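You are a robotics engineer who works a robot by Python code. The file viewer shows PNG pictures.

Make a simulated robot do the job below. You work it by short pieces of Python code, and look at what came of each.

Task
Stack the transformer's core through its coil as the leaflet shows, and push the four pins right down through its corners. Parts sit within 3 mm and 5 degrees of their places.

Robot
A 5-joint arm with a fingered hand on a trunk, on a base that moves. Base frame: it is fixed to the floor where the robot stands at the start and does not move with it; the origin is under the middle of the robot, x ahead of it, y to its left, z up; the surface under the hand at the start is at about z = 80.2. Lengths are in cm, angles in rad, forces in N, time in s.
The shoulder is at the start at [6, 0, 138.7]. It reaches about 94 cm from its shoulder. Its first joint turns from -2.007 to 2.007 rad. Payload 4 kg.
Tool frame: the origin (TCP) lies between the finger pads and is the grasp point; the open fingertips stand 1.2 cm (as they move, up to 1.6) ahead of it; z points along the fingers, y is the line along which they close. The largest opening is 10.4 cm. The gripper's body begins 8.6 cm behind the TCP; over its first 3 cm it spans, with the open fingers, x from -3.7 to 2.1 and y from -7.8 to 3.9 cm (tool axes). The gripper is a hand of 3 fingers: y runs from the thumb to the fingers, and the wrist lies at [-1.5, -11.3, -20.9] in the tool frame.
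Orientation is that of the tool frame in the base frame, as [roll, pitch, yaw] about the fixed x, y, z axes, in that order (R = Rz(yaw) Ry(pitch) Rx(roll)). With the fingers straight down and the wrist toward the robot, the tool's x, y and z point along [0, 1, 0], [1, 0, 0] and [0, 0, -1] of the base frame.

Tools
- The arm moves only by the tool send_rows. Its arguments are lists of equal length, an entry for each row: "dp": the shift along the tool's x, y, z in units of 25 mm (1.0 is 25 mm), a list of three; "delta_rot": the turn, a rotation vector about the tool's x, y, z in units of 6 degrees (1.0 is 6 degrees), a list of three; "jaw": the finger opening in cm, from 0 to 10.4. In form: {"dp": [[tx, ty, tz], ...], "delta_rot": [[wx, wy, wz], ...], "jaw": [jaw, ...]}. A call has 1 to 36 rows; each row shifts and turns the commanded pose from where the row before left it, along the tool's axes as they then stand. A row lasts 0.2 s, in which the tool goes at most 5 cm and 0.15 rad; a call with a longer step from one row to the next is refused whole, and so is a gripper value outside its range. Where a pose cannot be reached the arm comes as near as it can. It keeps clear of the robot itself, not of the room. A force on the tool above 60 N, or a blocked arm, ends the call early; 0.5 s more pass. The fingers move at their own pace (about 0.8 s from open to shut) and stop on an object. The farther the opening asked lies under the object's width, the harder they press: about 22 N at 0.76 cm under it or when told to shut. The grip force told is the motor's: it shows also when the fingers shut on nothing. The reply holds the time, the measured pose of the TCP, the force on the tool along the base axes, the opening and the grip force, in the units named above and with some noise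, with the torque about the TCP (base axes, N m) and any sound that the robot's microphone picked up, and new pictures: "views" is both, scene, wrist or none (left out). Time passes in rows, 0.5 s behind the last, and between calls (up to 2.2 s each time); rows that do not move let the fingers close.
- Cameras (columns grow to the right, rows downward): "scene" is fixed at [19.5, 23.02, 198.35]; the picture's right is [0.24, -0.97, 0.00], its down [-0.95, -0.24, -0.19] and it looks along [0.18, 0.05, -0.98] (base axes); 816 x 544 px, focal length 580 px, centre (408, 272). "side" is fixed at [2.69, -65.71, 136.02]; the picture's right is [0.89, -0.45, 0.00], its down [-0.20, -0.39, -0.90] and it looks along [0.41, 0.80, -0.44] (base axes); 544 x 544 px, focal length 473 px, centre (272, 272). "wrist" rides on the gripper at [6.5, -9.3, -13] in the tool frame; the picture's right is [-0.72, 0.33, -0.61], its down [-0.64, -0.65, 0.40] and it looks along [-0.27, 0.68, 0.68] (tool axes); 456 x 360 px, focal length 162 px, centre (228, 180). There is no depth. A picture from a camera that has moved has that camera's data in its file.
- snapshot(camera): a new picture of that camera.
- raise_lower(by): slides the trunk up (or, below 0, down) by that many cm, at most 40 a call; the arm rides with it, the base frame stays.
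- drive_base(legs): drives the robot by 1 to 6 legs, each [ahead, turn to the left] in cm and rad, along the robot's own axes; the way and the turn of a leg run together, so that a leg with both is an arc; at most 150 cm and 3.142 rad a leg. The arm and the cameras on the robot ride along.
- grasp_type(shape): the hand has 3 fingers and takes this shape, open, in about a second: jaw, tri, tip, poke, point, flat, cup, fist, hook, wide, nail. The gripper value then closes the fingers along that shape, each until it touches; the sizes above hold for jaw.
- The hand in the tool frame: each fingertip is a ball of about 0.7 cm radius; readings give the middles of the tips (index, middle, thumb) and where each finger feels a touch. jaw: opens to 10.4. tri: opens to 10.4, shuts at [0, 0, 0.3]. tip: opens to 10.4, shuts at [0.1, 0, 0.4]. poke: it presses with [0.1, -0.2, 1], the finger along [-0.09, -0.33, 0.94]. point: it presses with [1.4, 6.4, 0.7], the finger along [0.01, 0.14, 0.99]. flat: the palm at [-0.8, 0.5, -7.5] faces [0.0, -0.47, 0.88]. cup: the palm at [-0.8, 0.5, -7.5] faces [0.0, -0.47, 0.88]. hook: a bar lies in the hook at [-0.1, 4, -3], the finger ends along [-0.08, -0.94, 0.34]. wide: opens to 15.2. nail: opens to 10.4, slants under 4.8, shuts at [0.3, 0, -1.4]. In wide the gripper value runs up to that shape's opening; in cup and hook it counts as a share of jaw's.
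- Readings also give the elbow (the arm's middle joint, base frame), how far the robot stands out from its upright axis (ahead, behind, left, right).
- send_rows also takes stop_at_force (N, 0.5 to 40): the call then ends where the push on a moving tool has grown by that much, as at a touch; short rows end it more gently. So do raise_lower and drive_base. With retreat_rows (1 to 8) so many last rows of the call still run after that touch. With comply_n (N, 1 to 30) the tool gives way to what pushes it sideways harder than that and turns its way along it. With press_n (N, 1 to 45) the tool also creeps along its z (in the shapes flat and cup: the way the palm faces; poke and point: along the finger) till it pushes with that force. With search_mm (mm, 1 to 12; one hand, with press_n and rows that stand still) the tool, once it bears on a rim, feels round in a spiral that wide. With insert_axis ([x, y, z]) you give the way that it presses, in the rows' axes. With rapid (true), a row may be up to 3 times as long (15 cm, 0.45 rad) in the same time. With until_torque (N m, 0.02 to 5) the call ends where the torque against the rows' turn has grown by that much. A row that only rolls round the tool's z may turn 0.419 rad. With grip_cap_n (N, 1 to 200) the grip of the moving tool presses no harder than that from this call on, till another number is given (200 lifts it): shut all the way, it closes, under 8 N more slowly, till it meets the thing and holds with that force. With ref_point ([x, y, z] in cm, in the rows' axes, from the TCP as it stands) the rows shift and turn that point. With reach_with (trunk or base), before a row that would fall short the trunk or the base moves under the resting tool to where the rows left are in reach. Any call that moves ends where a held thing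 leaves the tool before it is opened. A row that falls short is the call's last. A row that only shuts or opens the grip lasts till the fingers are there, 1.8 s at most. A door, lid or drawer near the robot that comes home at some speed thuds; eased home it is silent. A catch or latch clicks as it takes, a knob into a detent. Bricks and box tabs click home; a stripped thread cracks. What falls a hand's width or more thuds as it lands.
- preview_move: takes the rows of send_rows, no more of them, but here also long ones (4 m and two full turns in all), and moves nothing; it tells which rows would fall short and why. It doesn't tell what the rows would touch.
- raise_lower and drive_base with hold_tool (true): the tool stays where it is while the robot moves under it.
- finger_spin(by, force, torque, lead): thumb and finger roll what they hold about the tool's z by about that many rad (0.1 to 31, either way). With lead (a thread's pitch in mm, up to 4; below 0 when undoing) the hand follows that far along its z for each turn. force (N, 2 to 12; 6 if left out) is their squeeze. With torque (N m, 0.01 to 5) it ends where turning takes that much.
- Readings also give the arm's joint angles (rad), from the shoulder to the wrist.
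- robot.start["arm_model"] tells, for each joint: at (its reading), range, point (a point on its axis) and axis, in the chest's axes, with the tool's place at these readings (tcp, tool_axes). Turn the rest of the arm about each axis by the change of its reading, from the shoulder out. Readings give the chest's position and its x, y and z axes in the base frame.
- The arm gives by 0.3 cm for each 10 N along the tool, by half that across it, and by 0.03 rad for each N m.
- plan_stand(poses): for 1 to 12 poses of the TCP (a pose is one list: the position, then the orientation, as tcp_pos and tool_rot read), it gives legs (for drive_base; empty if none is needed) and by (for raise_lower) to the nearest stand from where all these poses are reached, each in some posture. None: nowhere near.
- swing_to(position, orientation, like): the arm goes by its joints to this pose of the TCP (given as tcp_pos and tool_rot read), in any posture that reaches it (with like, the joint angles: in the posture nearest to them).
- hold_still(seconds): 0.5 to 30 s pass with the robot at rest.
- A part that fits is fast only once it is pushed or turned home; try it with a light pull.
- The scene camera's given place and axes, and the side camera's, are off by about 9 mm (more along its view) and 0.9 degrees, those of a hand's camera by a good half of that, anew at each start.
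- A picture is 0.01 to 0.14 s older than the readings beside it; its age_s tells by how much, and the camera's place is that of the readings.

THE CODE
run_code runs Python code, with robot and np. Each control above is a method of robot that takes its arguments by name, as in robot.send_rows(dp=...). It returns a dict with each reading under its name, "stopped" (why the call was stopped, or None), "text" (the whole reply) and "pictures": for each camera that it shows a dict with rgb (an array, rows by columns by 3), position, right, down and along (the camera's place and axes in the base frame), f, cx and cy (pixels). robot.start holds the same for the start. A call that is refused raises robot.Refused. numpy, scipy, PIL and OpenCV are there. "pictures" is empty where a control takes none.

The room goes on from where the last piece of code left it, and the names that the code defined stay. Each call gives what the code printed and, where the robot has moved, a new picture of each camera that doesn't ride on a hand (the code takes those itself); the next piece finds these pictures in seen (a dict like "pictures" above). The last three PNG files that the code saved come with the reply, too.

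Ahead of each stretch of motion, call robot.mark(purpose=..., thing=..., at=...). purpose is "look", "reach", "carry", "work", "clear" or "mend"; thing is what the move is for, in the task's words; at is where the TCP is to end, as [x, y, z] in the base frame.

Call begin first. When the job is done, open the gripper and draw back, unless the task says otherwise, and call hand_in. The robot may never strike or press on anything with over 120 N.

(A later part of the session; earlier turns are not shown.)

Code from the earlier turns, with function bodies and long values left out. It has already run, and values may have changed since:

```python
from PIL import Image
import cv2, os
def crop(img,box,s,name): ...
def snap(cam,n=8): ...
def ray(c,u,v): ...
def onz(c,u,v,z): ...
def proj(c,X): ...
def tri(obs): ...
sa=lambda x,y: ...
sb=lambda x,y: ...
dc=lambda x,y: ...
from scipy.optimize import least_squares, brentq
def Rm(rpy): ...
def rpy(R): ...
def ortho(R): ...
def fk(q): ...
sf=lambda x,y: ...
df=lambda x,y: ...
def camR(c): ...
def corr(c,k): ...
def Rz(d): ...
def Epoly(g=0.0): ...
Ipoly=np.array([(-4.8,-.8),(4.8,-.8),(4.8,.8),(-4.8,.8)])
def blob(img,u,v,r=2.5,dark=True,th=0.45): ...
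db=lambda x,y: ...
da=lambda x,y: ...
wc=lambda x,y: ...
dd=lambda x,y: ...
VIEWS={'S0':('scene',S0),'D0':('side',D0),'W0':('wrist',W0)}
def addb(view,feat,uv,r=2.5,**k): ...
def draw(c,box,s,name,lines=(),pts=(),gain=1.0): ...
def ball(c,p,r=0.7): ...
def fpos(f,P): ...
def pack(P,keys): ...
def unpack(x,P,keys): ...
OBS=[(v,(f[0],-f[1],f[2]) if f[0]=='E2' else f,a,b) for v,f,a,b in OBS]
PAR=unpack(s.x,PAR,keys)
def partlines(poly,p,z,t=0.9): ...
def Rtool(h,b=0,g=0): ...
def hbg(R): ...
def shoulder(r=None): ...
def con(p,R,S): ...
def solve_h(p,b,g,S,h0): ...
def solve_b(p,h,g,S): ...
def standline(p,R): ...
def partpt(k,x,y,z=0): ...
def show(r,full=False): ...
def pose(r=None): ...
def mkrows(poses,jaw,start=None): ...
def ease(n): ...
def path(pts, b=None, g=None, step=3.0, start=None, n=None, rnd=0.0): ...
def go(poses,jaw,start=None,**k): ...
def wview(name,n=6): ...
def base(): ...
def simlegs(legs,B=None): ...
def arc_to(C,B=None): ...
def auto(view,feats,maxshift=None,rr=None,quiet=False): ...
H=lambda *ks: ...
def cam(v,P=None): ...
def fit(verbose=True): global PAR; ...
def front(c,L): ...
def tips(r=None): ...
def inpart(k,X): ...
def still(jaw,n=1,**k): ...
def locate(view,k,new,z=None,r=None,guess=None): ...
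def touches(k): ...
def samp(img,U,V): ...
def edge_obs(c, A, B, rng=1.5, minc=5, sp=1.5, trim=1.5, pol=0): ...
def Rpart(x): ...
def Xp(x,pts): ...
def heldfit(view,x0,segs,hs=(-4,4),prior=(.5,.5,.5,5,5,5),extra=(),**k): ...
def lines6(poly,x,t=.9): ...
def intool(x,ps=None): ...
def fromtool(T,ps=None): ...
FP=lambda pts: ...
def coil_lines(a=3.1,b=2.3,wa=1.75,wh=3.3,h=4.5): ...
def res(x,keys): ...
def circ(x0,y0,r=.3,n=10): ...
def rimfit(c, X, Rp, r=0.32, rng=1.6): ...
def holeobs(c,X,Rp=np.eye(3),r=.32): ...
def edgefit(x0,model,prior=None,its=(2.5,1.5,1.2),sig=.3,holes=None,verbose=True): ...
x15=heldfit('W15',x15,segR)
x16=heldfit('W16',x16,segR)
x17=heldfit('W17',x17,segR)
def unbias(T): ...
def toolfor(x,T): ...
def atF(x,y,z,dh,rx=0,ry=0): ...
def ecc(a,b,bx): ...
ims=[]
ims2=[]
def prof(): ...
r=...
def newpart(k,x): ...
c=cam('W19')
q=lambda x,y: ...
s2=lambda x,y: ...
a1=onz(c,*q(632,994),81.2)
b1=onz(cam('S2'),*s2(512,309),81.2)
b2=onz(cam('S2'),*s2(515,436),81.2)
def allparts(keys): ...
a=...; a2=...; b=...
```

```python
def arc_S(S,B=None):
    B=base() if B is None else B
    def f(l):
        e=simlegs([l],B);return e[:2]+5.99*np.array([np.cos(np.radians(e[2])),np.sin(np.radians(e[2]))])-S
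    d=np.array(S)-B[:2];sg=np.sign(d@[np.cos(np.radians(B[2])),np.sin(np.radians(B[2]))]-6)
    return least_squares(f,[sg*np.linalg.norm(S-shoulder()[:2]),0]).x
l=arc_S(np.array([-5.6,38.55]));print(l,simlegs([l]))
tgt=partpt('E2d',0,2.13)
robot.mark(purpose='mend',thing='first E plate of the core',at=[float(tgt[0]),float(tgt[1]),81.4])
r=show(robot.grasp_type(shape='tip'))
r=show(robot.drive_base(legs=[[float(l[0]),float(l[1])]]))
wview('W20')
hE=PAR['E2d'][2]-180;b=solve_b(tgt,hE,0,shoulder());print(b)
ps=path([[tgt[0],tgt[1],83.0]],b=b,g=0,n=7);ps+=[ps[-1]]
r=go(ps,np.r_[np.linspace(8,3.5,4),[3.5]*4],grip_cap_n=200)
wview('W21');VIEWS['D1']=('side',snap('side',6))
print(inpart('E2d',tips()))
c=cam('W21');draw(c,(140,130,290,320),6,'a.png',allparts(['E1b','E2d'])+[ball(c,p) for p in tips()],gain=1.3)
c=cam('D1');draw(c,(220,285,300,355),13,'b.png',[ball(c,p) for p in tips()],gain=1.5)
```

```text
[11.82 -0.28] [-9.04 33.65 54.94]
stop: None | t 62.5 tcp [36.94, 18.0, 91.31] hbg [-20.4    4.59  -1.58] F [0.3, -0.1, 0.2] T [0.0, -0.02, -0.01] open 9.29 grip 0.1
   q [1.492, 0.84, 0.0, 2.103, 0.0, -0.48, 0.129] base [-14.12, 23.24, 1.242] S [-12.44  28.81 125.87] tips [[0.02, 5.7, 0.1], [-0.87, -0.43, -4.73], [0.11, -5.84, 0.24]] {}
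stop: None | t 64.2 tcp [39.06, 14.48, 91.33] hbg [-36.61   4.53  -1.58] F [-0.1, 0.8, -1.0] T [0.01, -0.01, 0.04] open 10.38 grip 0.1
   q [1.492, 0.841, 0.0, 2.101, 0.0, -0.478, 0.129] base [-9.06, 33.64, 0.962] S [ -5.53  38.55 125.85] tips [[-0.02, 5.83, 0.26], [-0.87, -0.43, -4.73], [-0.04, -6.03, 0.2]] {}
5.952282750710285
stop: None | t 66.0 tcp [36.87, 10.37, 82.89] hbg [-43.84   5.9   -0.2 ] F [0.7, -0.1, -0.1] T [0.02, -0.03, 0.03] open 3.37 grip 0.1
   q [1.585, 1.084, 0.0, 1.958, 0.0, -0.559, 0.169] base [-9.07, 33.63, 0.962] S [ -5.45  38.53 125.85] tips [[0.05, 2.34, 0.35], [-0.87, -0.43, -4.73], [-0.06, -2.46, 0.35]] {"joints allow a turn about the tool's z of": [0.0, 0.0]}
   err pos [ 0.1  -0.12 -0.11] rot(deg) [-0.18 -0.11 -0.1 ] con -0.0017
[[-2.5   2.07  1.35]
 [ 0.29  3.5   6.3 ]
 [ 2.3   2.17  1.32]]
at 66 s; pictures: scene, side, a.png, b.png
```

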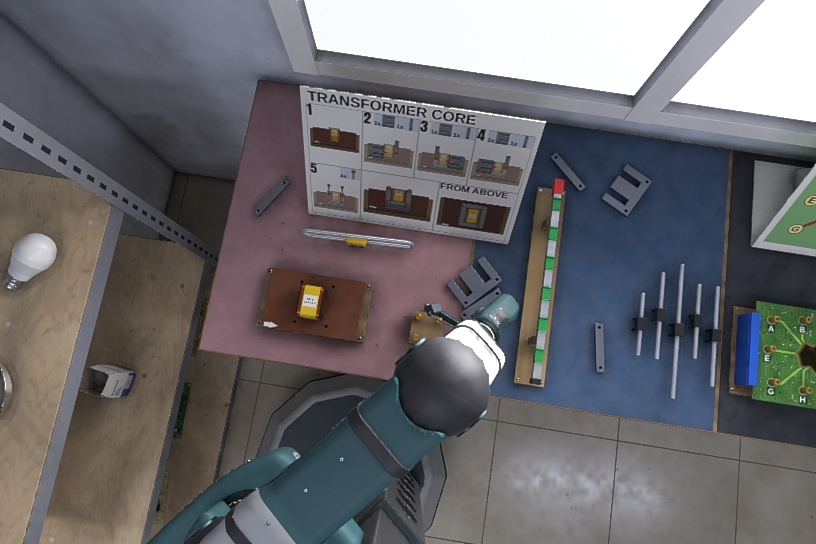

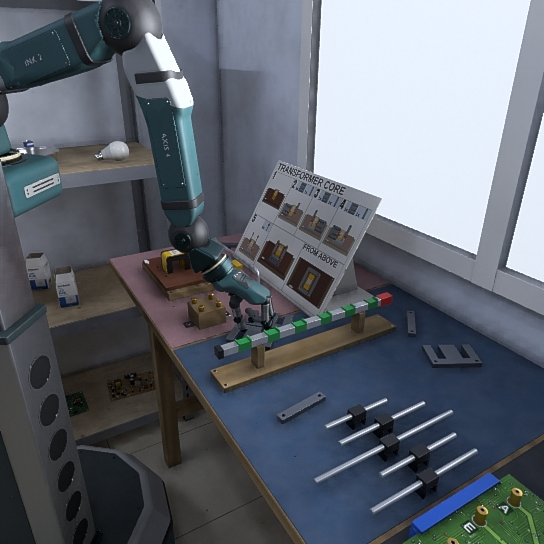

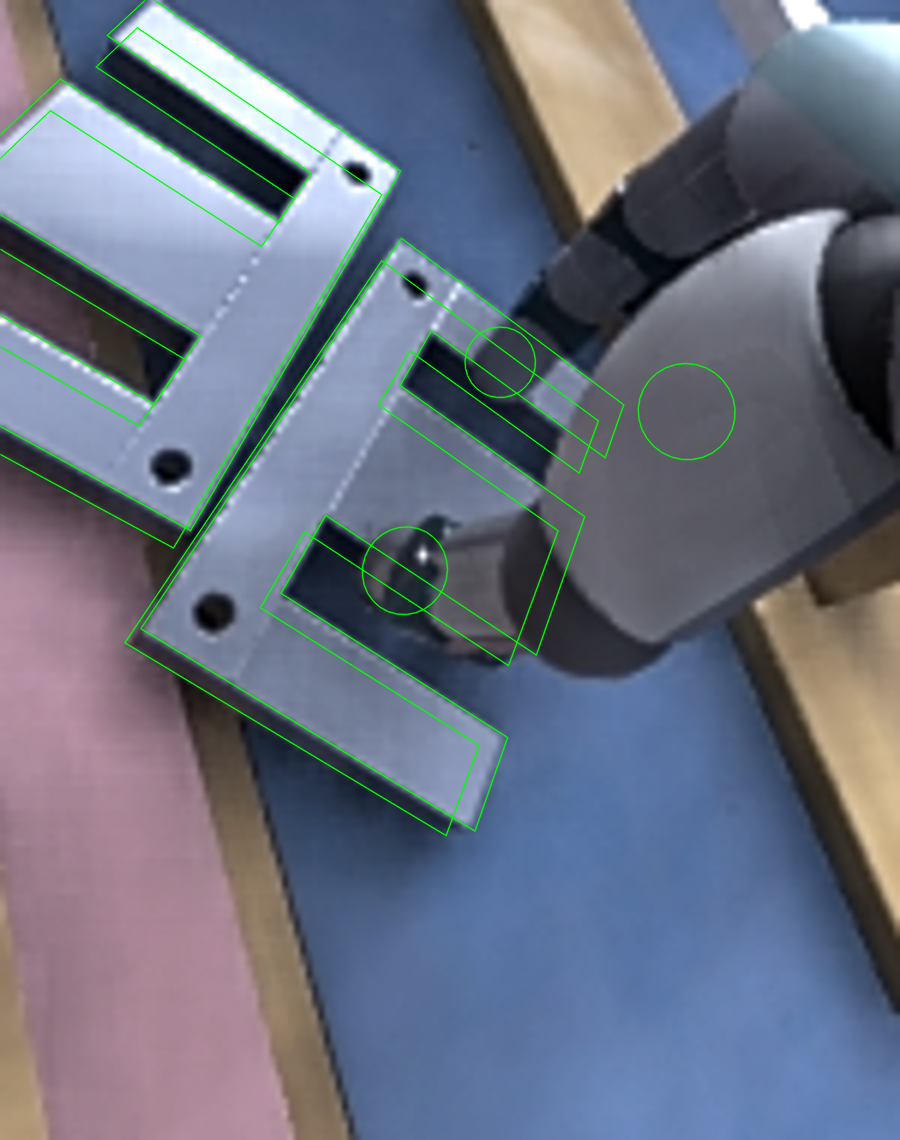

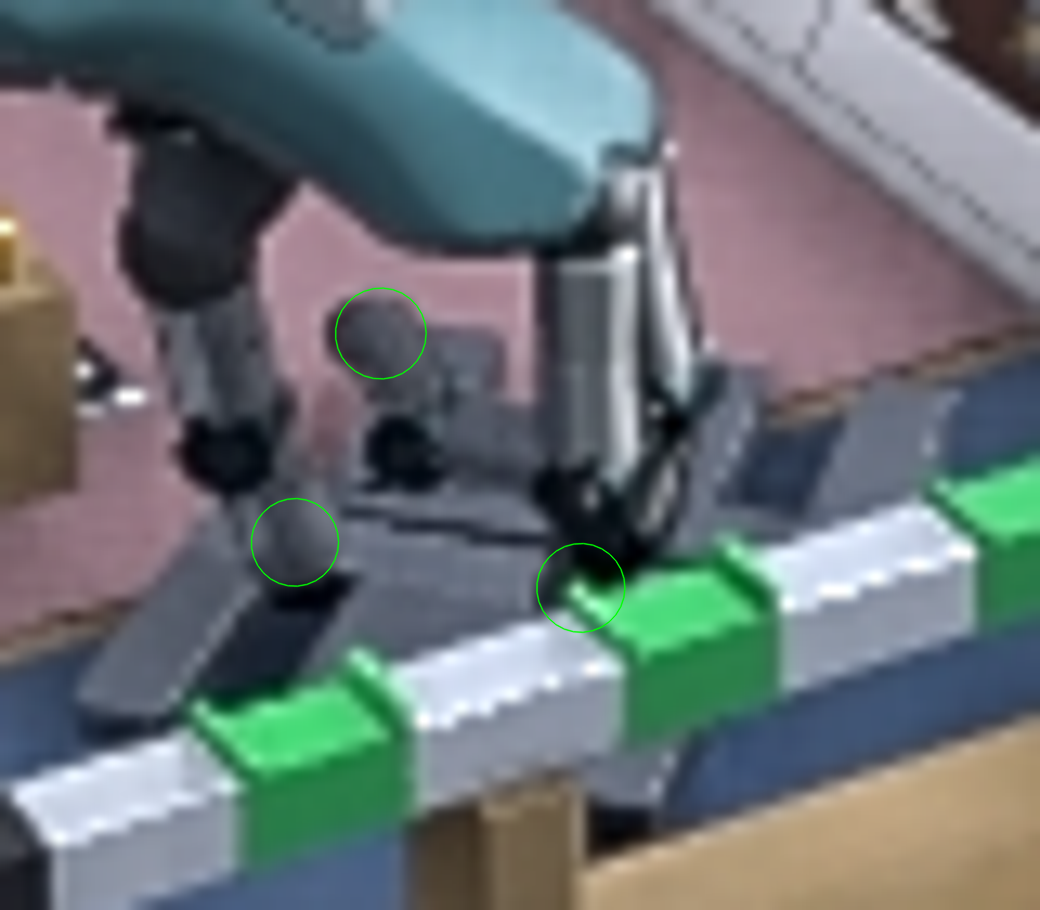

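```python
segT=[((-4.8,-.8),(4.8,-.8)),((4.8,-.8),(4.8,5.6)),((-4.8,-.8),(-4.8,1.6)),((1.6,.8),(3.2,.8)),((3.2,.8),(3.2,5.6)),((-3.2,.8),(-1.6,.8)),((-1.64,.8),(-1.64,3.6)),((3.2,5.6),(4.8,5.6))]
def flatfit(view,k,segs,hs=(-4,4),z=None,**kw):
    e=PAR[k] if isinstance(k,str) else k
    return heldfit(view,[e[0],e[1],z or PAR['zt'][0],e[2],0,0],segs,hs=hs,prior=(.5,.5,.05,3,.02,.02),**kw)
x=flatfit('W21','E2d',segT)
tp=(tips()-x[:3])@Rpart(x);print(tp)
mid=(tp[0]+tp[2])/2;d=Rpart(x)@np.array([-mid[0],2.13-mid[1],0]);print(d)
p,R=pose()
ps=path([p+d+[0,0,-.4]],n=1);ps+=path([p+d+[0,0,-1.7]],start=ps[-1],n=6)
r=go(ps,3.5,stop_at_force=5.0)
print(inpart('E2d',tips()),touches('E2d'))
wview('W22');x22=flatfit('W22','E2d',segT);print((tips()-x22[:3])@Rpart(x22))
c=cam('W22');draw(c,(140,130,290,320),6,'a.png',lines6(Epoly(),x22,1)+[ball(c,p) for p in tips()],gain=1.3)
```

```text
fit [38.215, 12.043, 81.208, 136.409, -0.0, -0.0] +- [0.01 0.01 0.03 0.12 0.02 0.02]
 seg res [-0.23, -0.11, 0.03, 0.13, 0.16, 0.12, -0.06, -1.13] [array([ 0.03, -0.05]), array([-0.04,  0.02])]
[[-2.52  2.06  1.35]
 [ 0.27  3.49  6.3 ]
 [ 2.28  2.15  1.32]]
[-0.1   0.07  0.  ]
stop: None | t 67.9 tcp [36.59, 10.4, 81.5] hbg [-43.74   5.9   -0.32] F [-0.5, 0.3, 3.5] T [0.0, 0.01, -0.08] open 3.47 grip 0.0
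   q [1.585, 1.127, 0.0, 1.932, 0.0, -0.576, 0.169] base [-9.07, 33.63, 0.962] S [ -5.47  38.55 125.85] tips [[-0.01, 2.28, 0.33], [-0.87, -0.43, -4.73], [-0.08, -2.39, 0.34]] {'touch': [[0.03, 3.16, 0.23], None, [0.01, -2.97, 0.18]], "joints allow a turn about the tool's z of": [0.0, 0.0]}
   err pos [-0.18 -0.04  0.31] rot(deg) [-0.08 -0.08 -0.01] con 0.0017
[[-2.22  2.3  -0.02]
 [ 0.52  3.68  4.91]
 [ 2.45  2.37 -0.06]] [array([-3.1 ,  2.27,  0.09]), None, array([3.03, 2.3 , 0.1 ])]
fit [38.111, 12.053, 81.267, 136.322, -0.001, 0.001] +- [0.01 0.02 0.03 0.12 0.02 0.02]
 seg res [-0.22, -0.02, -0.01, 0.19, -0.02, 0.14, -0.01, -1.1] [array([0.07, 0.08]), array([-0.02,  0.01])]
[[-2.32  2.22 -0.08]
 [ 0.42  3.6   4.85]
 [ 2.35  2.29 -0.13]]
at 68 s; pictures: scene, side, a.png
```

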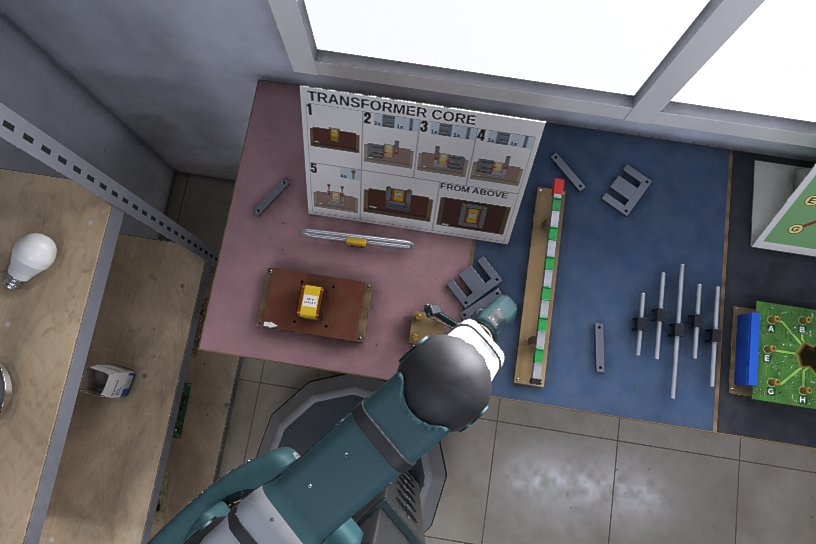

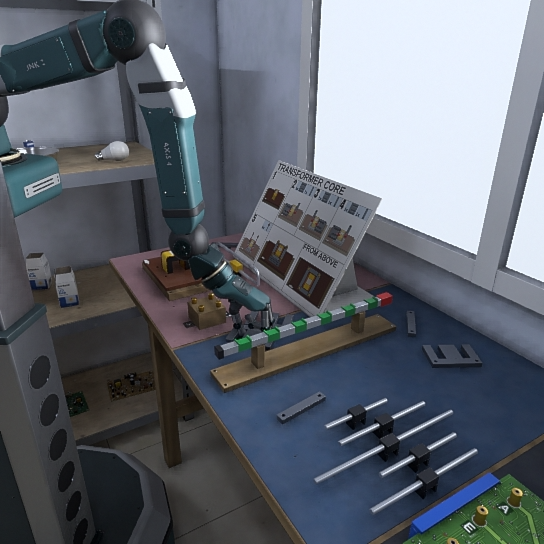

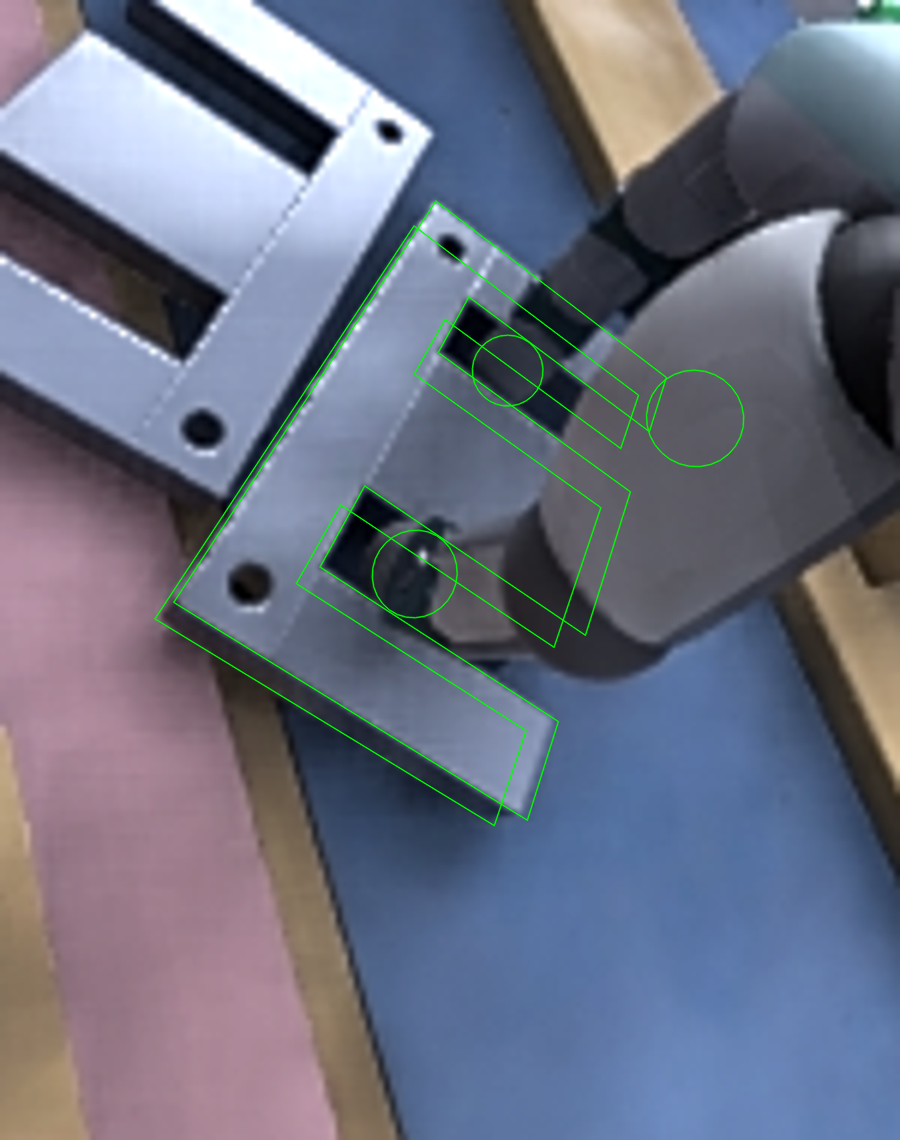

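```python
r=still(2.8,2)
print(touches('E2d'))
p,R=pose()
r=go([(p+[0,0,-.1],R),(p+[0,0,-.1],R)],2.8)
print(touches('E2d'))
r=still(2.3,3)
print(inpart('E2d',tips()),touches('E2d'))
wview('W23');x23=heldfit('W23',x22,segT);x23f=flatfit('W23',x22[[0,1,3]],segT);print((tips()-x23f[:3])@Rpart(x23f))
BIAS=(Rpart(x23).T@(x23f[:3]-x23[:3]),Rpart(x23).T@Rpart(x23f));T23=intool(x23)
p,R=pose()
ps=path([p+[0,0,1.7]],n=7);ps+=[ps[-1]]*3
r=go(ps,2.3)
wview('W24');x0=fromtool(T23);x24=heldfit('W24',x0,segT);print(x24-x0,fromtool(unbias(intool(x24))))
draw(cam('W24'),(140,130,290,320),6,'a.png',lines6(Epoly(),x24,1),gain=1.3)
d=snap('side',6);draw(d,(220,285,300,355),13,'b.png',gain=1.5)
```

```text
stop: None | t 68.8 tcp [36.49, 10.42, 81.38] hbg [-43.83   5.9   -0.15] F [1.0, 0.2, 1.5] T [0.03, 0.01, -0.01] open 2.96 grip 7.6
   q [1.585, 1.129, 0.0, 1.932, 0.0, -0.574, 0.169] base [-9.07, 33.63, 0.962] S [ -5.46  38.55 125.85] tips [[0.12, 1.98, 0.4], [-0.92, -0.45, -5.37], [0.04, -2.12, 0.29]] {'mean force': [-0.69, 0.55, 2.74], 'touch': [[0.13, 1.61, 0.33], None, [-0.03, -1.71, 0.41]], "joints allow a turn about the tool's z of": [0.0, 0.0]}
[array([-1.46,  2.22, -0.13]), None, array([ 1.86,  2.36, -0.24])]
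stop: None | t 69.7 tcp [36.51, 10.41, 81.36] hbg [-43.84   5.9   -0.2 ] F [-0.4, -1.2, 6.5] T [0.06, 0.11, 0.01] open 3.18 grip 8.1
   q [1.585, 1.129, 0.0, 1.93, 0.0, -0.574, 0.169] base [-9.08, 33.61, 0.962] S [ -5.49  38.54 125.85] tips [[0.02, 2.14, 0.45], [-0.92, -0.31, -5.53], [-0.02, -2.33, 0.21]] {'touch': [[-0.04, 1.61, 0.48], None, [-0.3, -2.07, 0.72]], "joints allow a turn about the tool's z of": [0.0, 0.0]}
   err pos [ 0.02 -0.01  0.08] rot(deg) [-0.04 -0.04 -0.01] con 0.0009
[array([-1.48,  2.36, -0.32]), None, array([ 2.2 ,  2.59, -0.6 ])]
stop: None | t 70.8 tcp [36.47, 10.41, 81.37] hbg [-43.83   5.9   -0.15] F [-1.1, 0.2, 6.0] T [0.03, 0.02, -0.03] open 2.71 grip 14.2
   q [1.585, 1.129, 0.0, 1.93, 0.0, -0.572, 0.171] base [-9.08, 33.6, 0.962] S [ -5.67  38.55 125.83] tips [[0.13, 1.88, 0.47], [-0.98, -0.28, -5.88], [0.1, -2.21, 0.27]] {'mean force': [-0.44, 0.9, 5.33], 'touch': [[0.11, 1.57, 0.46], None, [-0.08, -1.86, 0.46]], "joints allow a turn about the tool's z of": [0.0, 0.0]}
[[-1.72  2.22 -0.28]
 [ 0.46  3.98  5.91]
 [ 2.37  2.27 -0.1 ]] [array([-1.41,  2.24, -0.28]), None, array([ 2.02,  2.43, -0.3 ])]
fit [38.295, 11.954, 81.078, 136.661, -0.738, 0.972] +- [0.01 0.03 0.06 0.15 0.61 0.37]
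 seg res [-0.27, -0.19, -0.11, 0.29, 0.25, 0.26, 0.13, -0.11] [array([ 0.03, -0.11]), array([-0.03,  0.01])]
fit [38.246, 12.03, 81.229, 136.474, -0.0, 0.0] +- [0.01 0.02 0.03 0.12 0.02 0.02]
 seg res [-0.22, -0.1, -0.02, 0.15, 0.12, 0.16, 0.03, -1.08] [array([0.03, 0.04]), array([-0.04,  0.02])]
[[-1.71  2.23 -0.31]
 [ 0.48  3.98  5.89]
 [ 2.38  2.26 -0.12]]
stop: None | t 73.0 tcp [36.5, 10.52, 82.94] hbg [-43.78   5.9   -0.15] F [0.4, 0.7, -3.1] T [0.02, 0.02, -0.01] open 2.74 grip 13.1
   q [1.583, 1.084, 0.0, 1.963, 0.0, -0.562, 0.171] base [-9.08, 33.61, 0.962] S [ -5.54  38.46 125.94] tips [[0.07, 2.04, 0.38], [-0.98, -0.28, -5.88], [-0.01, -2.17, 0.26]] {'mean force': [-0.01, -0.07, -3.16], 'touch': [[0.11, 1.51, 0.4], None, [-0.04, -1.67, 0.23]], "joints allow a turn about the tool's z of": [0.0, 0.0]}
   err pos [ 0.03  0.11 -0.13] rot(deg) [0.   0.   0.05] con -0.0009
fit [38.139, 12.033, 82.479, 138.432, -0.21, 0.44] +- [0.01 0.03 0.06 0.16 0.64 0.4 ]
 seg res [-0.35, -0.18, -0.1, 0.19, 0.24, 0.2, 0.04, -0.09] [array([-0.02, -0.08]), array([-0.09, -0.05])]
[-0.18 -0.03 -0.17  1.71  0.53 -0.53] [ 38.09  12.11  82.63 138.24   0.53  -0.53]
at 73 s; pictures: scene, side, a.png, b.png
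```

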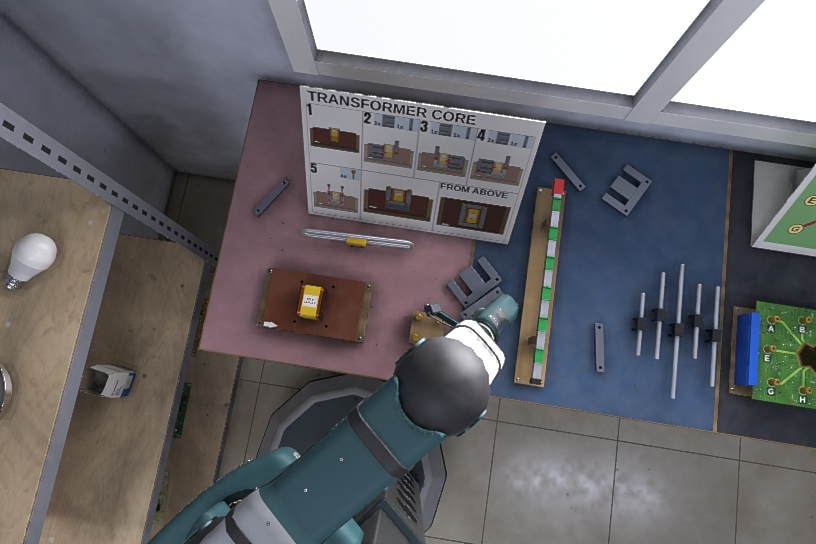

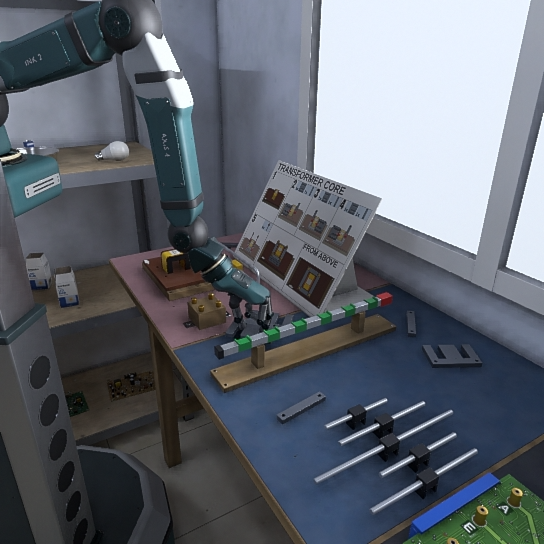

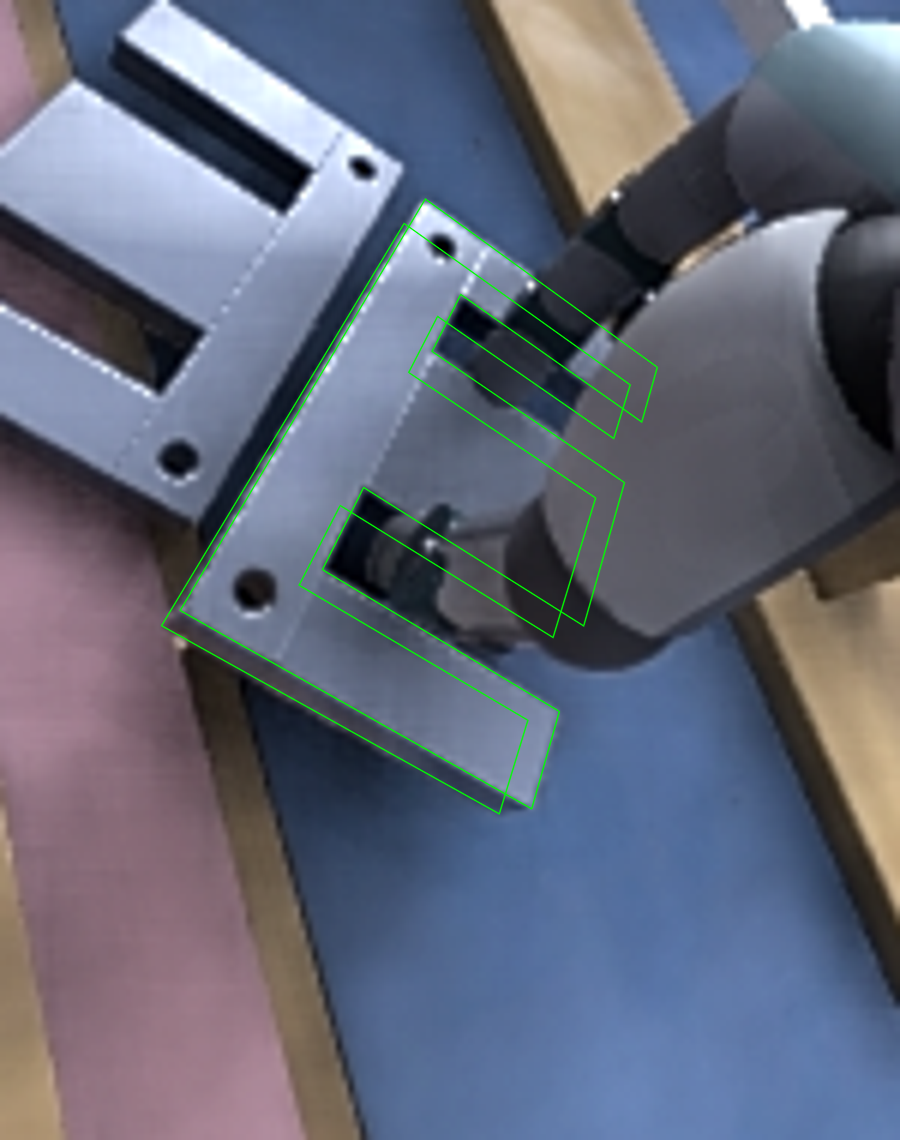

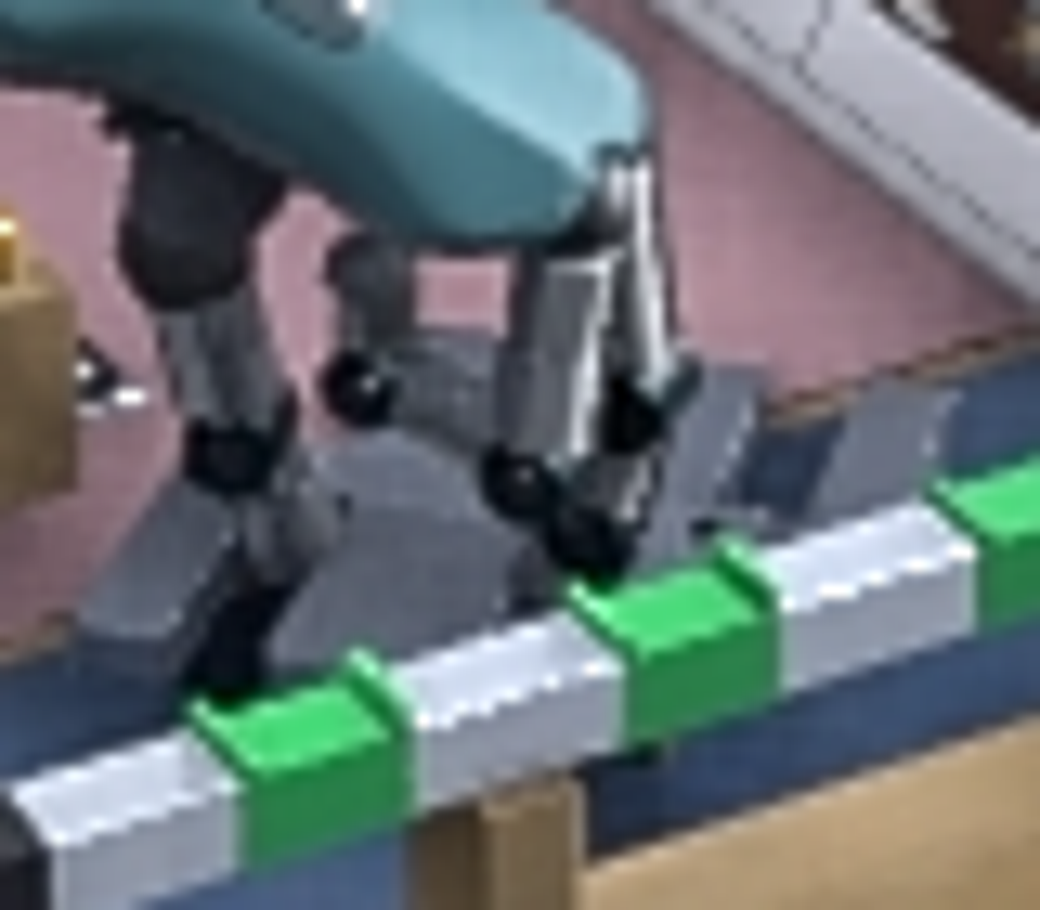

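```python
print('dipole',tri([(cam('S0'),*sa(1030,170)),(cam('D0'),*dc(962,320))])[0],tri([(cam('S0'),*sa(372,92)),(cam('D0'),*dc(685,125))])[0],tri([(cam('S0'),*sa(697,152)),(cam('D0'),*dc(812,262))])[0])
robot.mark(purpose='carry',thing='first E plate of the core',at=[30.0,50.8,84.5])
T24=intool(x24)
ps=path([[37.3,12.0,86.0],[37.3,16,87.4],[35.5,25,87.9]],step=0.95,rnd=4);print(len(ps))
r=go(ps,2.3)
wview('W25');x0=fromtool(T24);x25=heldfit('W25',x0,segT);print(x25-x0,fromtool(unbias(intool(x25))))
c=cam('W25');draw(c,(0,0,456,360),3,'a.png',lines6(Epoly(),x25,1.0)+front(c,coil_lines(3.0,2.2)),[fpos(('F',a,b),PAR) for a in(-4,4) for b in(-3.2,3.2)],gain=1.2)
```

```text
dipole [46.1  28.34 86.25] [43.91 50.15 85.88] [44.82 39.41 84.12]
18
stop: None | t 77.1 tcp [35.42, 24.91, 87.95] hbg [-28.64   5.73  -0.03] F [0.4, 0.0, -4.0] T [0.0, 0.01, -0.01] open 2.73 grip 12.5
   q [1.323, 0.897, 0.0, 2.276, 0.0, -0.686, 0.166] base [-9.08, 33.61, 0.962] S [ -5.54  38.48 125.94] tips [[0.0, 1.96, 0.35], [-0.98, -0.28, -5.88], [-0.01, -2.17, 0.26]] {'touch': [[0.0, 1.52, 0.49], None, [-0.07, -1.8, 0.31]], "joints allow a turn about the tool's z of": [0.0, 0.0]}
   err pos [-0.08 -0.09  0.05] rot(deg) [-0.1   0.18  0.02] con -0.0004
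fit [36.655, 26.822, 87.576, 151.287, 1.828, 0.161] +- [0.02 0.03 0.07 0.18 0.87 0.43]
 seg res [0.07, -0.02, -0.03, 0.21, 0.15, -0.26, -0.42, 0.01] [array([-0.03,  0.08]), array([-0.23, -0.03])]
[ 0.05  0.02  0.09 -2.28  1.87 -0.16] [ 36.59  26.89  87.73 151.06   2.57  -0.8 ]
at 77 s; pictures: scene, side, a.png
```

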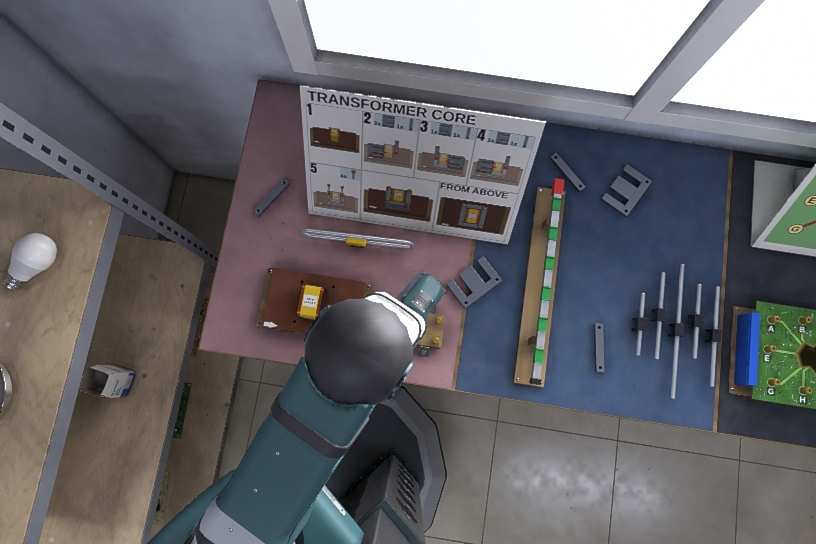

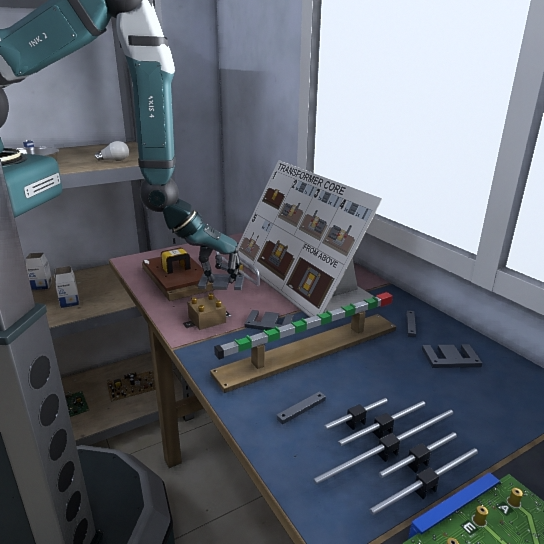

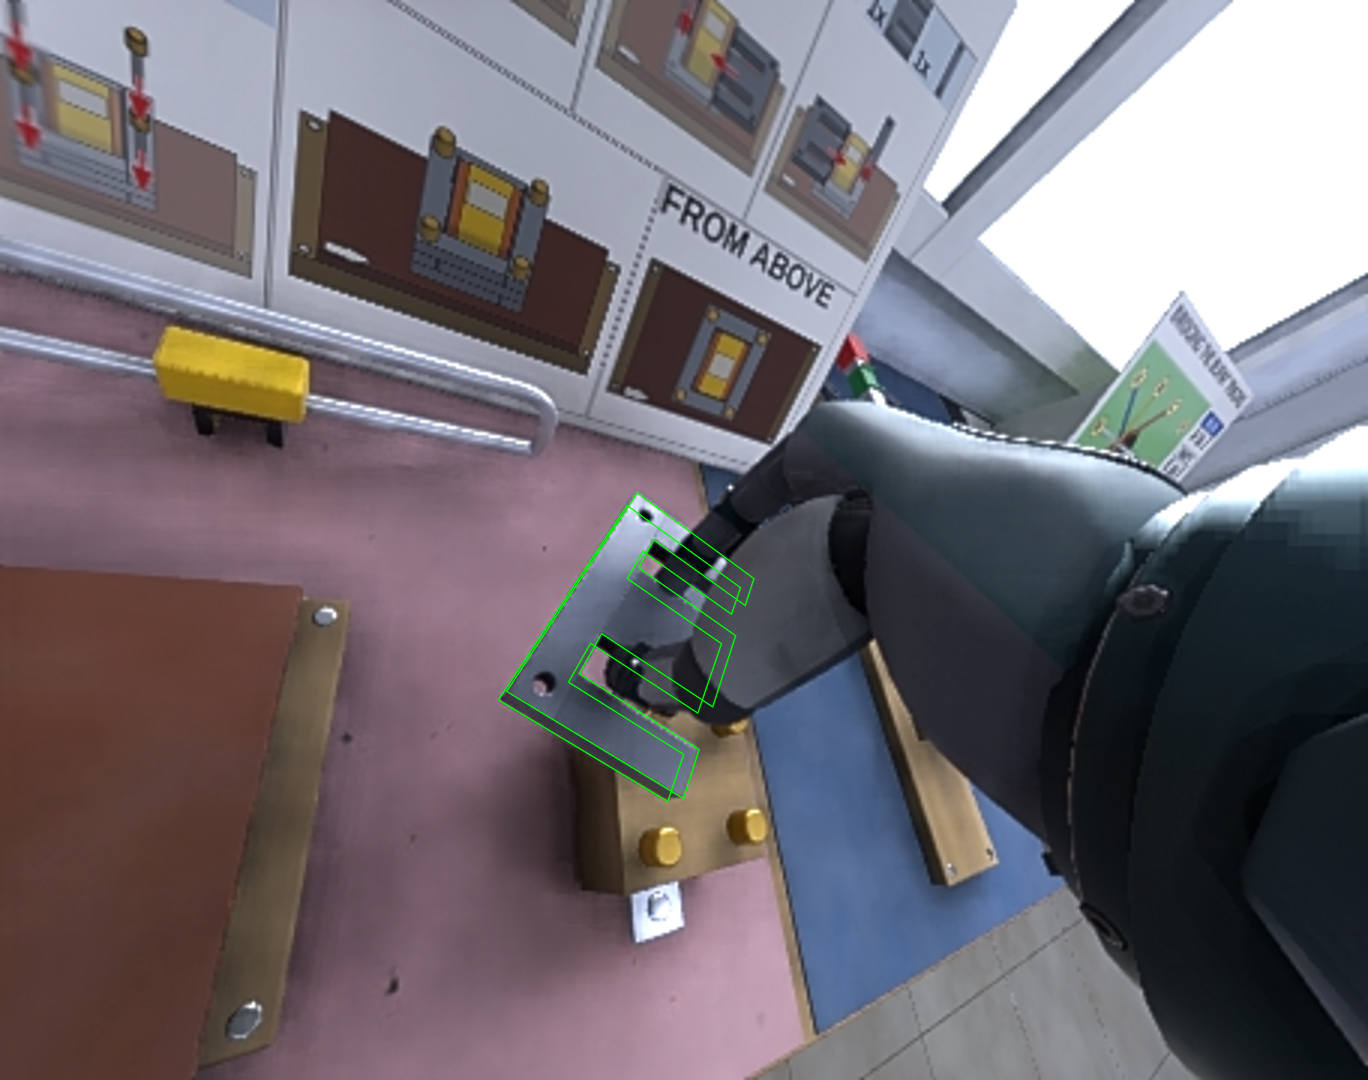

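```python
T25=intool(x25)
ps=path([[33.3,32,89.3],[31.8,38.5,89.7]],step=1.0,rnd=4)
print(robot.preview_move(**mkrows(ps+path([[29.9,51,89.7],[29.9,51,84.6]],start=ps[-1],step=2),2.3))['text'])
r=go(ps,2.3)
wview('W26');x0=fromtool(T25);x26=heldfit('W26',x0,segT);print(x26-x0,fromtool(unbias(intool(x26))))
c=cam('W26');draw(c,(0,0,456,360),3,'a.png',lines6(Epoly(),x26,1.0)+front(c,coil_lines(3.0,2.2)),[fpos(('F',a,b),PAR) for a in(-4,4) for b in(-3.2,3.2)],gain=1.2)
```

```text
every row is in reach
fingertips at the last pose, as now bent (base frame): [[31.9, 51.4, 84.3], [29.8, 49.5, 90.3], [27.8, 50.7, 84.4]]
stop: None | t 80.4 tcp [31.78, 38.54, 89.77] hbg [-10.65   5.61  -0.03] F [0.3, -0.3, -3.4] T [-0.03, 0.0, -0.01] open 2.73 grip 12.5
   q [1.014, 0.831, 0.0, 2.47, 0.0, -0.812, 0.161] base [-9.08, 33.61, 0.962] S [ -5.54  38.5  125.94] tips [[0.0, 1.96, 0.35], [-0.98, -0.28, -5.88], [-0.1, -2.24, 0.33]] {'touch': [[0.0, 1.49, 0.37], None, [-0.03, -1.68, 0.24]], "joints allow a turn about the tool's z of": [0.0, 0.0]}
   err pos [-0.02  0.04  0.07] rot(deg) [-0.11  0.02  0.03] con -0.0025
fit [32.326, 40.494, 89.197, 170.911, 2.089, 0.526] +- [0.03 0.02 0.07 0.17 0.74 0.44]
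 seg res [0.15, 0.11, 0.01, -0.1, -0.77, 0.06, -0.28, 0.05] [array([0.12, 0.18]), array([-0.  ,  0.03])]
[-0.04 -0.24 -0.19  1.63  0.15  0.37] [ 32.25  40.54  89.35 170.68   2.83  -0.43]
at 80 s; pictures: scene, side, a.png
```

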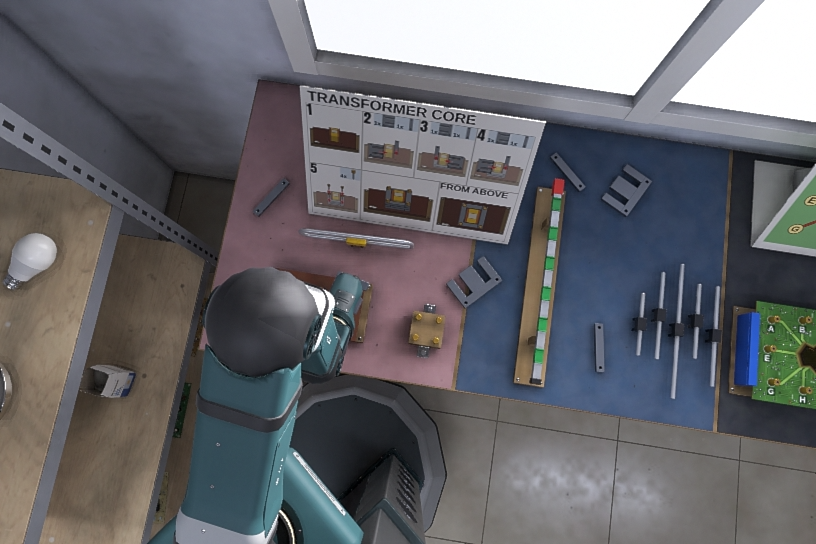

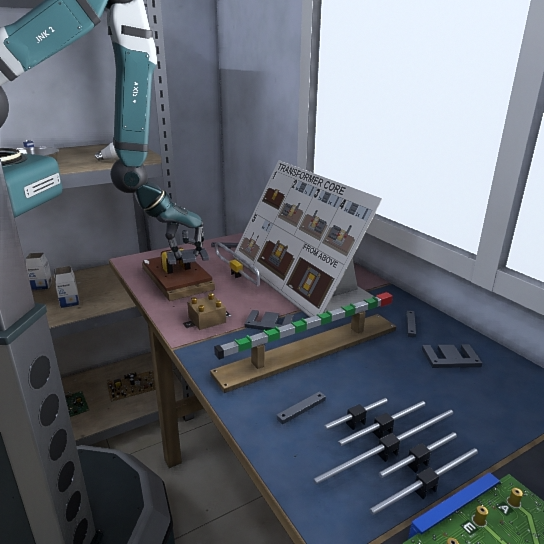

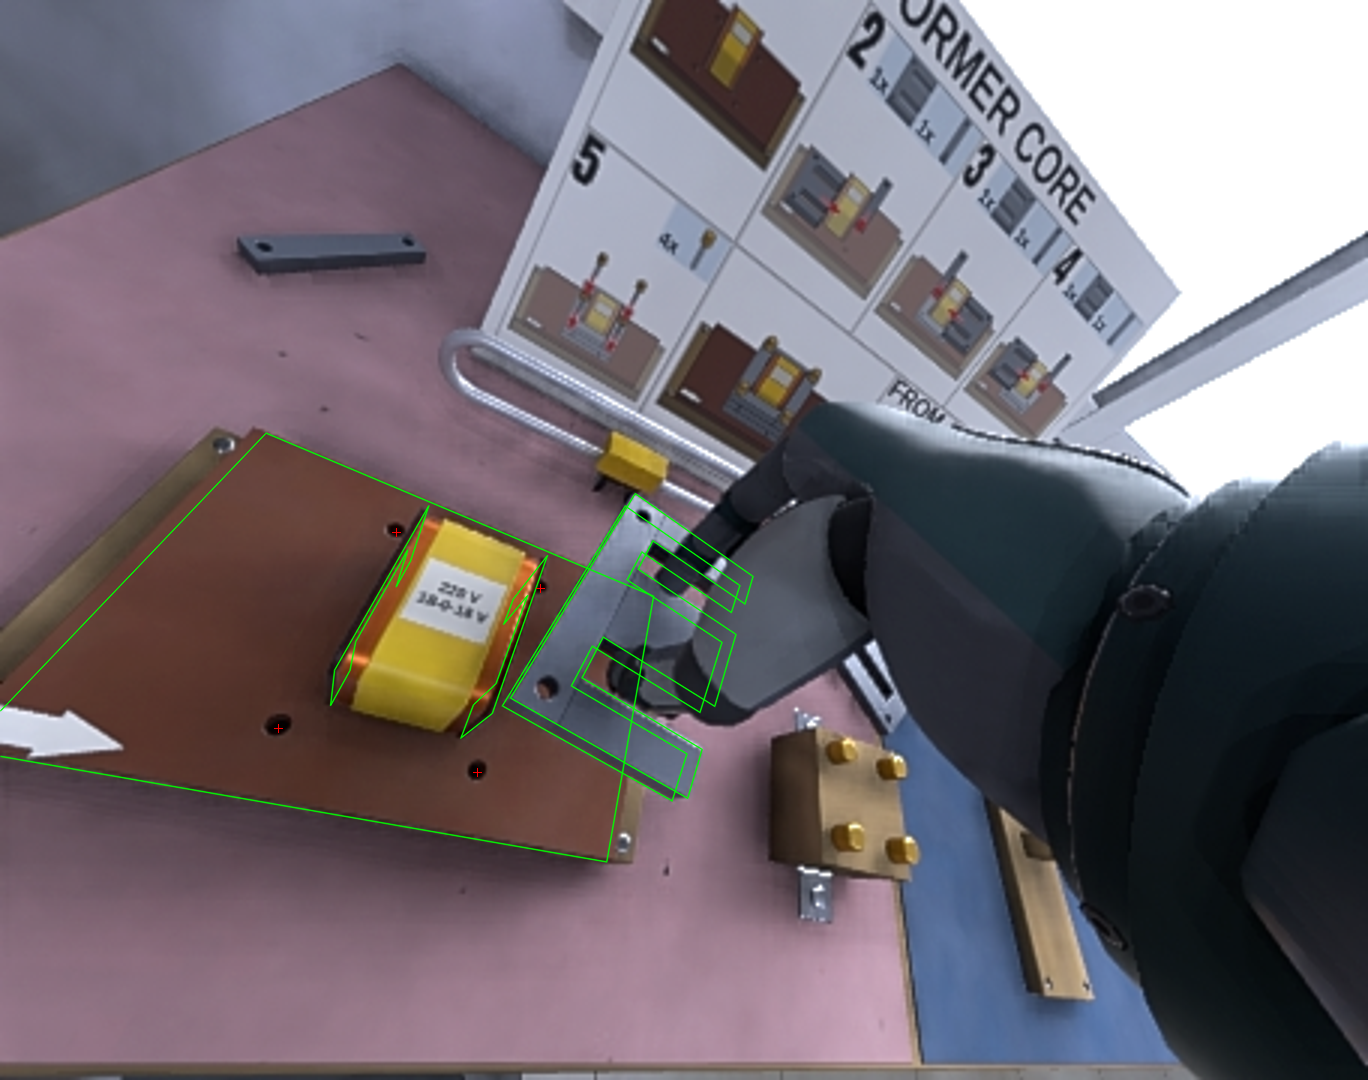

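```python
def auto(view,feats,maxshift=2.5,quiet=False):
    c=cam(view)
    for f in feats:
        X=fpos(f,PAR);uv=proj(c,X)[0];Hh,Wd=c['rgb'].shape[:2]
        if not(5<uv[0]<Wd-5 and 5<uv[1]<Hh-5): print('out',view,f);continue
        u,v=holeobs(c,X);ok=np.hypot(u-uv[0],v-uv[1])<maxshift
        if not quiet: print(view,f,np.round([u,v],1),'shift',np.round([u-uv[0],v-uv[1]],2),ok)
        if ok:
            OBS[:]=[o for o in OBS if not(o[0]==view and o[1]==f)];OBS.append((view,f,u,v))
auto('W26',[('F',-4,3.2),('F',-4,-3.2),('F',4,3.2)]+H('I1'));auto('W21',H('E1b','E2d'));fit()
T26=intool(x26);TE=unbias(T26)
pt,Rt_=toolfor(atF(0,6.0,1.1,180),TE);print('mid pose',pt,hbg(Rt_),'feasible heading',solve_h(pt,*hbg(Rt_)[1:],shoulder(),4))
hov=toolfor(atF(0,8.7,1.9,180),TE)[0];bb,gg=hbg(Rt_)[1:];print(hov)
ps=path([[31,43,89.95],[hov[0],hov[1]-.3,89.95],hov+[0,0,3],hov],b=bb,g=gg,step=1.0,rnd=1.5)
print(np.array([np.r_[q,hbg(Q)] for q,Q in ps]))
```

```text
W26 ('F', -4, 3.2) [ 92.8 241.5] shift [-0.11 -1.23] True
W26 ('F', -4, -3.2) [159.1 256.7] shift [-0.14 -0.97] True
W26 ('F', 4, 3.2) [132.  176.7] shift [-0.08 -0.7 ] True
W26 ('I1', -4, 0) [88.2 82.5] shift [-0.56 -0.23] True
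W26 ('I1', 4, 0) [136.   80.7] shift [-0.47 -0.33] True
W21 ('E1b', -4, 0) [168.6 207.8] shift [-0.06  0.11] True
W21 ('E1b', 4, 0) [199.6 158.9] shift [-0.02  0.2 ] True
W21 ('E2d', -4, 0) [209.3 177.5] shift [-0.08  0.2 ] True
W21 ('E2d', 4, 0) [175.8 232.1] shift [0.1  0.36] True
scene [ 0.05 -0.36  0.64 -0.29  0.24  0.97] +- [0.3  0.37 0.15 0.18 0.15 0.08]
side [-0.03  0.45  0.1   0.3  -0.1  -0.57] +- [0.17 0.17 0.13 0.1  0.1  0.06]
wrist [ 0.81  0.22 -0.59 -0.66  0.04  0.24] +- [0.09 0.08 0.06 0.13 0.12 0.1 ]
E1 [ 40.75  12.42 -40.66] +- [0.08 0.08 0.34]
E2 [ 50.26 -11.7  139.17] +- [0.08 0.08 0.16]
E3 [ 67.98 -15.05 -24.41] +- [0.09 0.09 0.27]
I1 [ 50.42  59.53 -27.22] +- [0.12 0.12 0.32]
I2 [70.06 -0.07 50.47] +- [0.08 0.09 0.21]
I3 [ 35.15 -12.82  11.25] +- [0.09 0.08 0.29]
F [30.41 44.6   4.16] +- [0.09 0.09 0.16]
zt [81.2] +- [0.03]
zF [83.2] +- [0.07]
E1b [ 40.89  12.5  -39.99] +- [0.08 0.08 0.22]
E2d [ 38.24  12.07 136.3 ] +- [0.08 0.08 0.23]
mid pose [29.98 48.51 84.62] [ 2.81  8.45 -0.4 ] feasible heading 1.2283259650616956
[29.79 51.2  85.42]
[[31.71 38.96 89.79 -9.94  5.69 -0.04]
 [31.6  39.57 89.81 -9.16  5.79 -0.06]
 [31.47 40.33 89.84 -8.16  5.92 -0.07]
 [31.31 41.23 89.88 -6.98  6.07 -0.09]
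 [31.13 42.24 89.92 -5.65  6.24 -0.11]
 [30.95 43.34 89.95 -4.17  6.42 -0.14]
 [30.77 44.51 89.95 -2.6   6.62 -0.16]
 [30.58 45.73 89.95 -0.97  6.83 -0.19]
 [30.39 46.97 89.95  0.69  7.03 -0.22]
 [30.2  48.21 89.95  2.35  7.24 -0.25]
 [30.01 49.43 89.95  3.97  7.45 -0.27]
 [29.85 50.51 89.85  5.38  7.64 -0.3 ]
 [29.79 51.04 89.14  5.94  7.83 -0.32]
 [29.79 51.18 88.14  5.91  8.   -0.34]
 [29.79 51.2  87.24  5.74  8.15 -0.36]
 [29.79 51.2  86.46  5.56  8.28 -0.38]
 [29.79 51.2  85.85  5.43  8.38 -0.39]
 [29.79 51.2  85.42  5.33  8.45 -0.4 ]]
at 80 s; pictures: none, as the robot has not moved
```

```python
ps=path([[31,43,89.95],[hov[0],hov[1]-.3,89.95],hov+[0,0,3],hov],b=7.3,g=gg,step=1.0,rnd=1.5)
r=go(ps,2.3)
wview('W27');x0=fromtool(T26);x27=heldfit('W27',x0,segT);print(x27-x0)
def inF(x): return np.r_[(x[:3]-fpos(('F',0,0),PAR))@Rz(PAR['F'][2]),(x[3]-PAR['F'][2]+90)%180-90,x[4:]]
print('in F',inF(fromtool(unbias(intool(x27)))))
c=cam('W27');draw(c,(120,110,340,340),5,'a.png',lines6(Epoly(),x27,1.0)+front(c,coil_lines(3.0,2.2)),[fpos(('F',a,b),PAR) for a in(-4,4) for b in(-3.2,3.2)],gain=1.3)
VIEWS['D1']=('side',snap('side',6));c=cam('D1');draw(c,(130,220,220,305),12,'b.png',lines6(Epoly(),x27,1.0),gain=1.5)
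```

```text
stop: None | t 84.6 tcp [29.92, 51.29, 85.4] hbg [ 7.13  7.22 -0.77] F [0.7, -0.6, -4.2] T [-0.01, 0.0, -0.01] open 2.73 grip 12.5
   q [0.67, 0.998, 0.0, 2.391, 0.0, -0.92, 0.204] base [-9.08, 33.61, 0.962] S [ -5.55  38.49 125.94] tips [[0.0, 1.96, 0.35], [-0.98, -0.28, -5.88], [-0.1, -2.24, 0.33]] {'touch': [[0.01, 1.52, 0.35], None, [-0.13, -1.67, 0.33]], "joints allow a turn about the tool's z of": [0.0, 0.0]}
   err pos [ 0.13  0.09 -0.02] rot(deg) [-0.03 -0.38  0.2 ] con -0.0012
fit [29.544, 53.391, 84.988, -171.89, 1.184, 0.797] +- [0.03 0.01 0.06 0.18 0.7  0.38]
 seg res [-0.15, -0.2, -0.14, 0.14, 0.28, 0.22, 0.01, -0.09] [array([-0.06,  0.1 ]), array([-0.1 , -0.02])]
[-0.3   0.06  0.1  -0.57  0.68 -0.51]
in F [-0.31  8.86  1.94  3.73  1.92 -0.17]
at 85 s; pictures: scene, side, a.png, b.png
```

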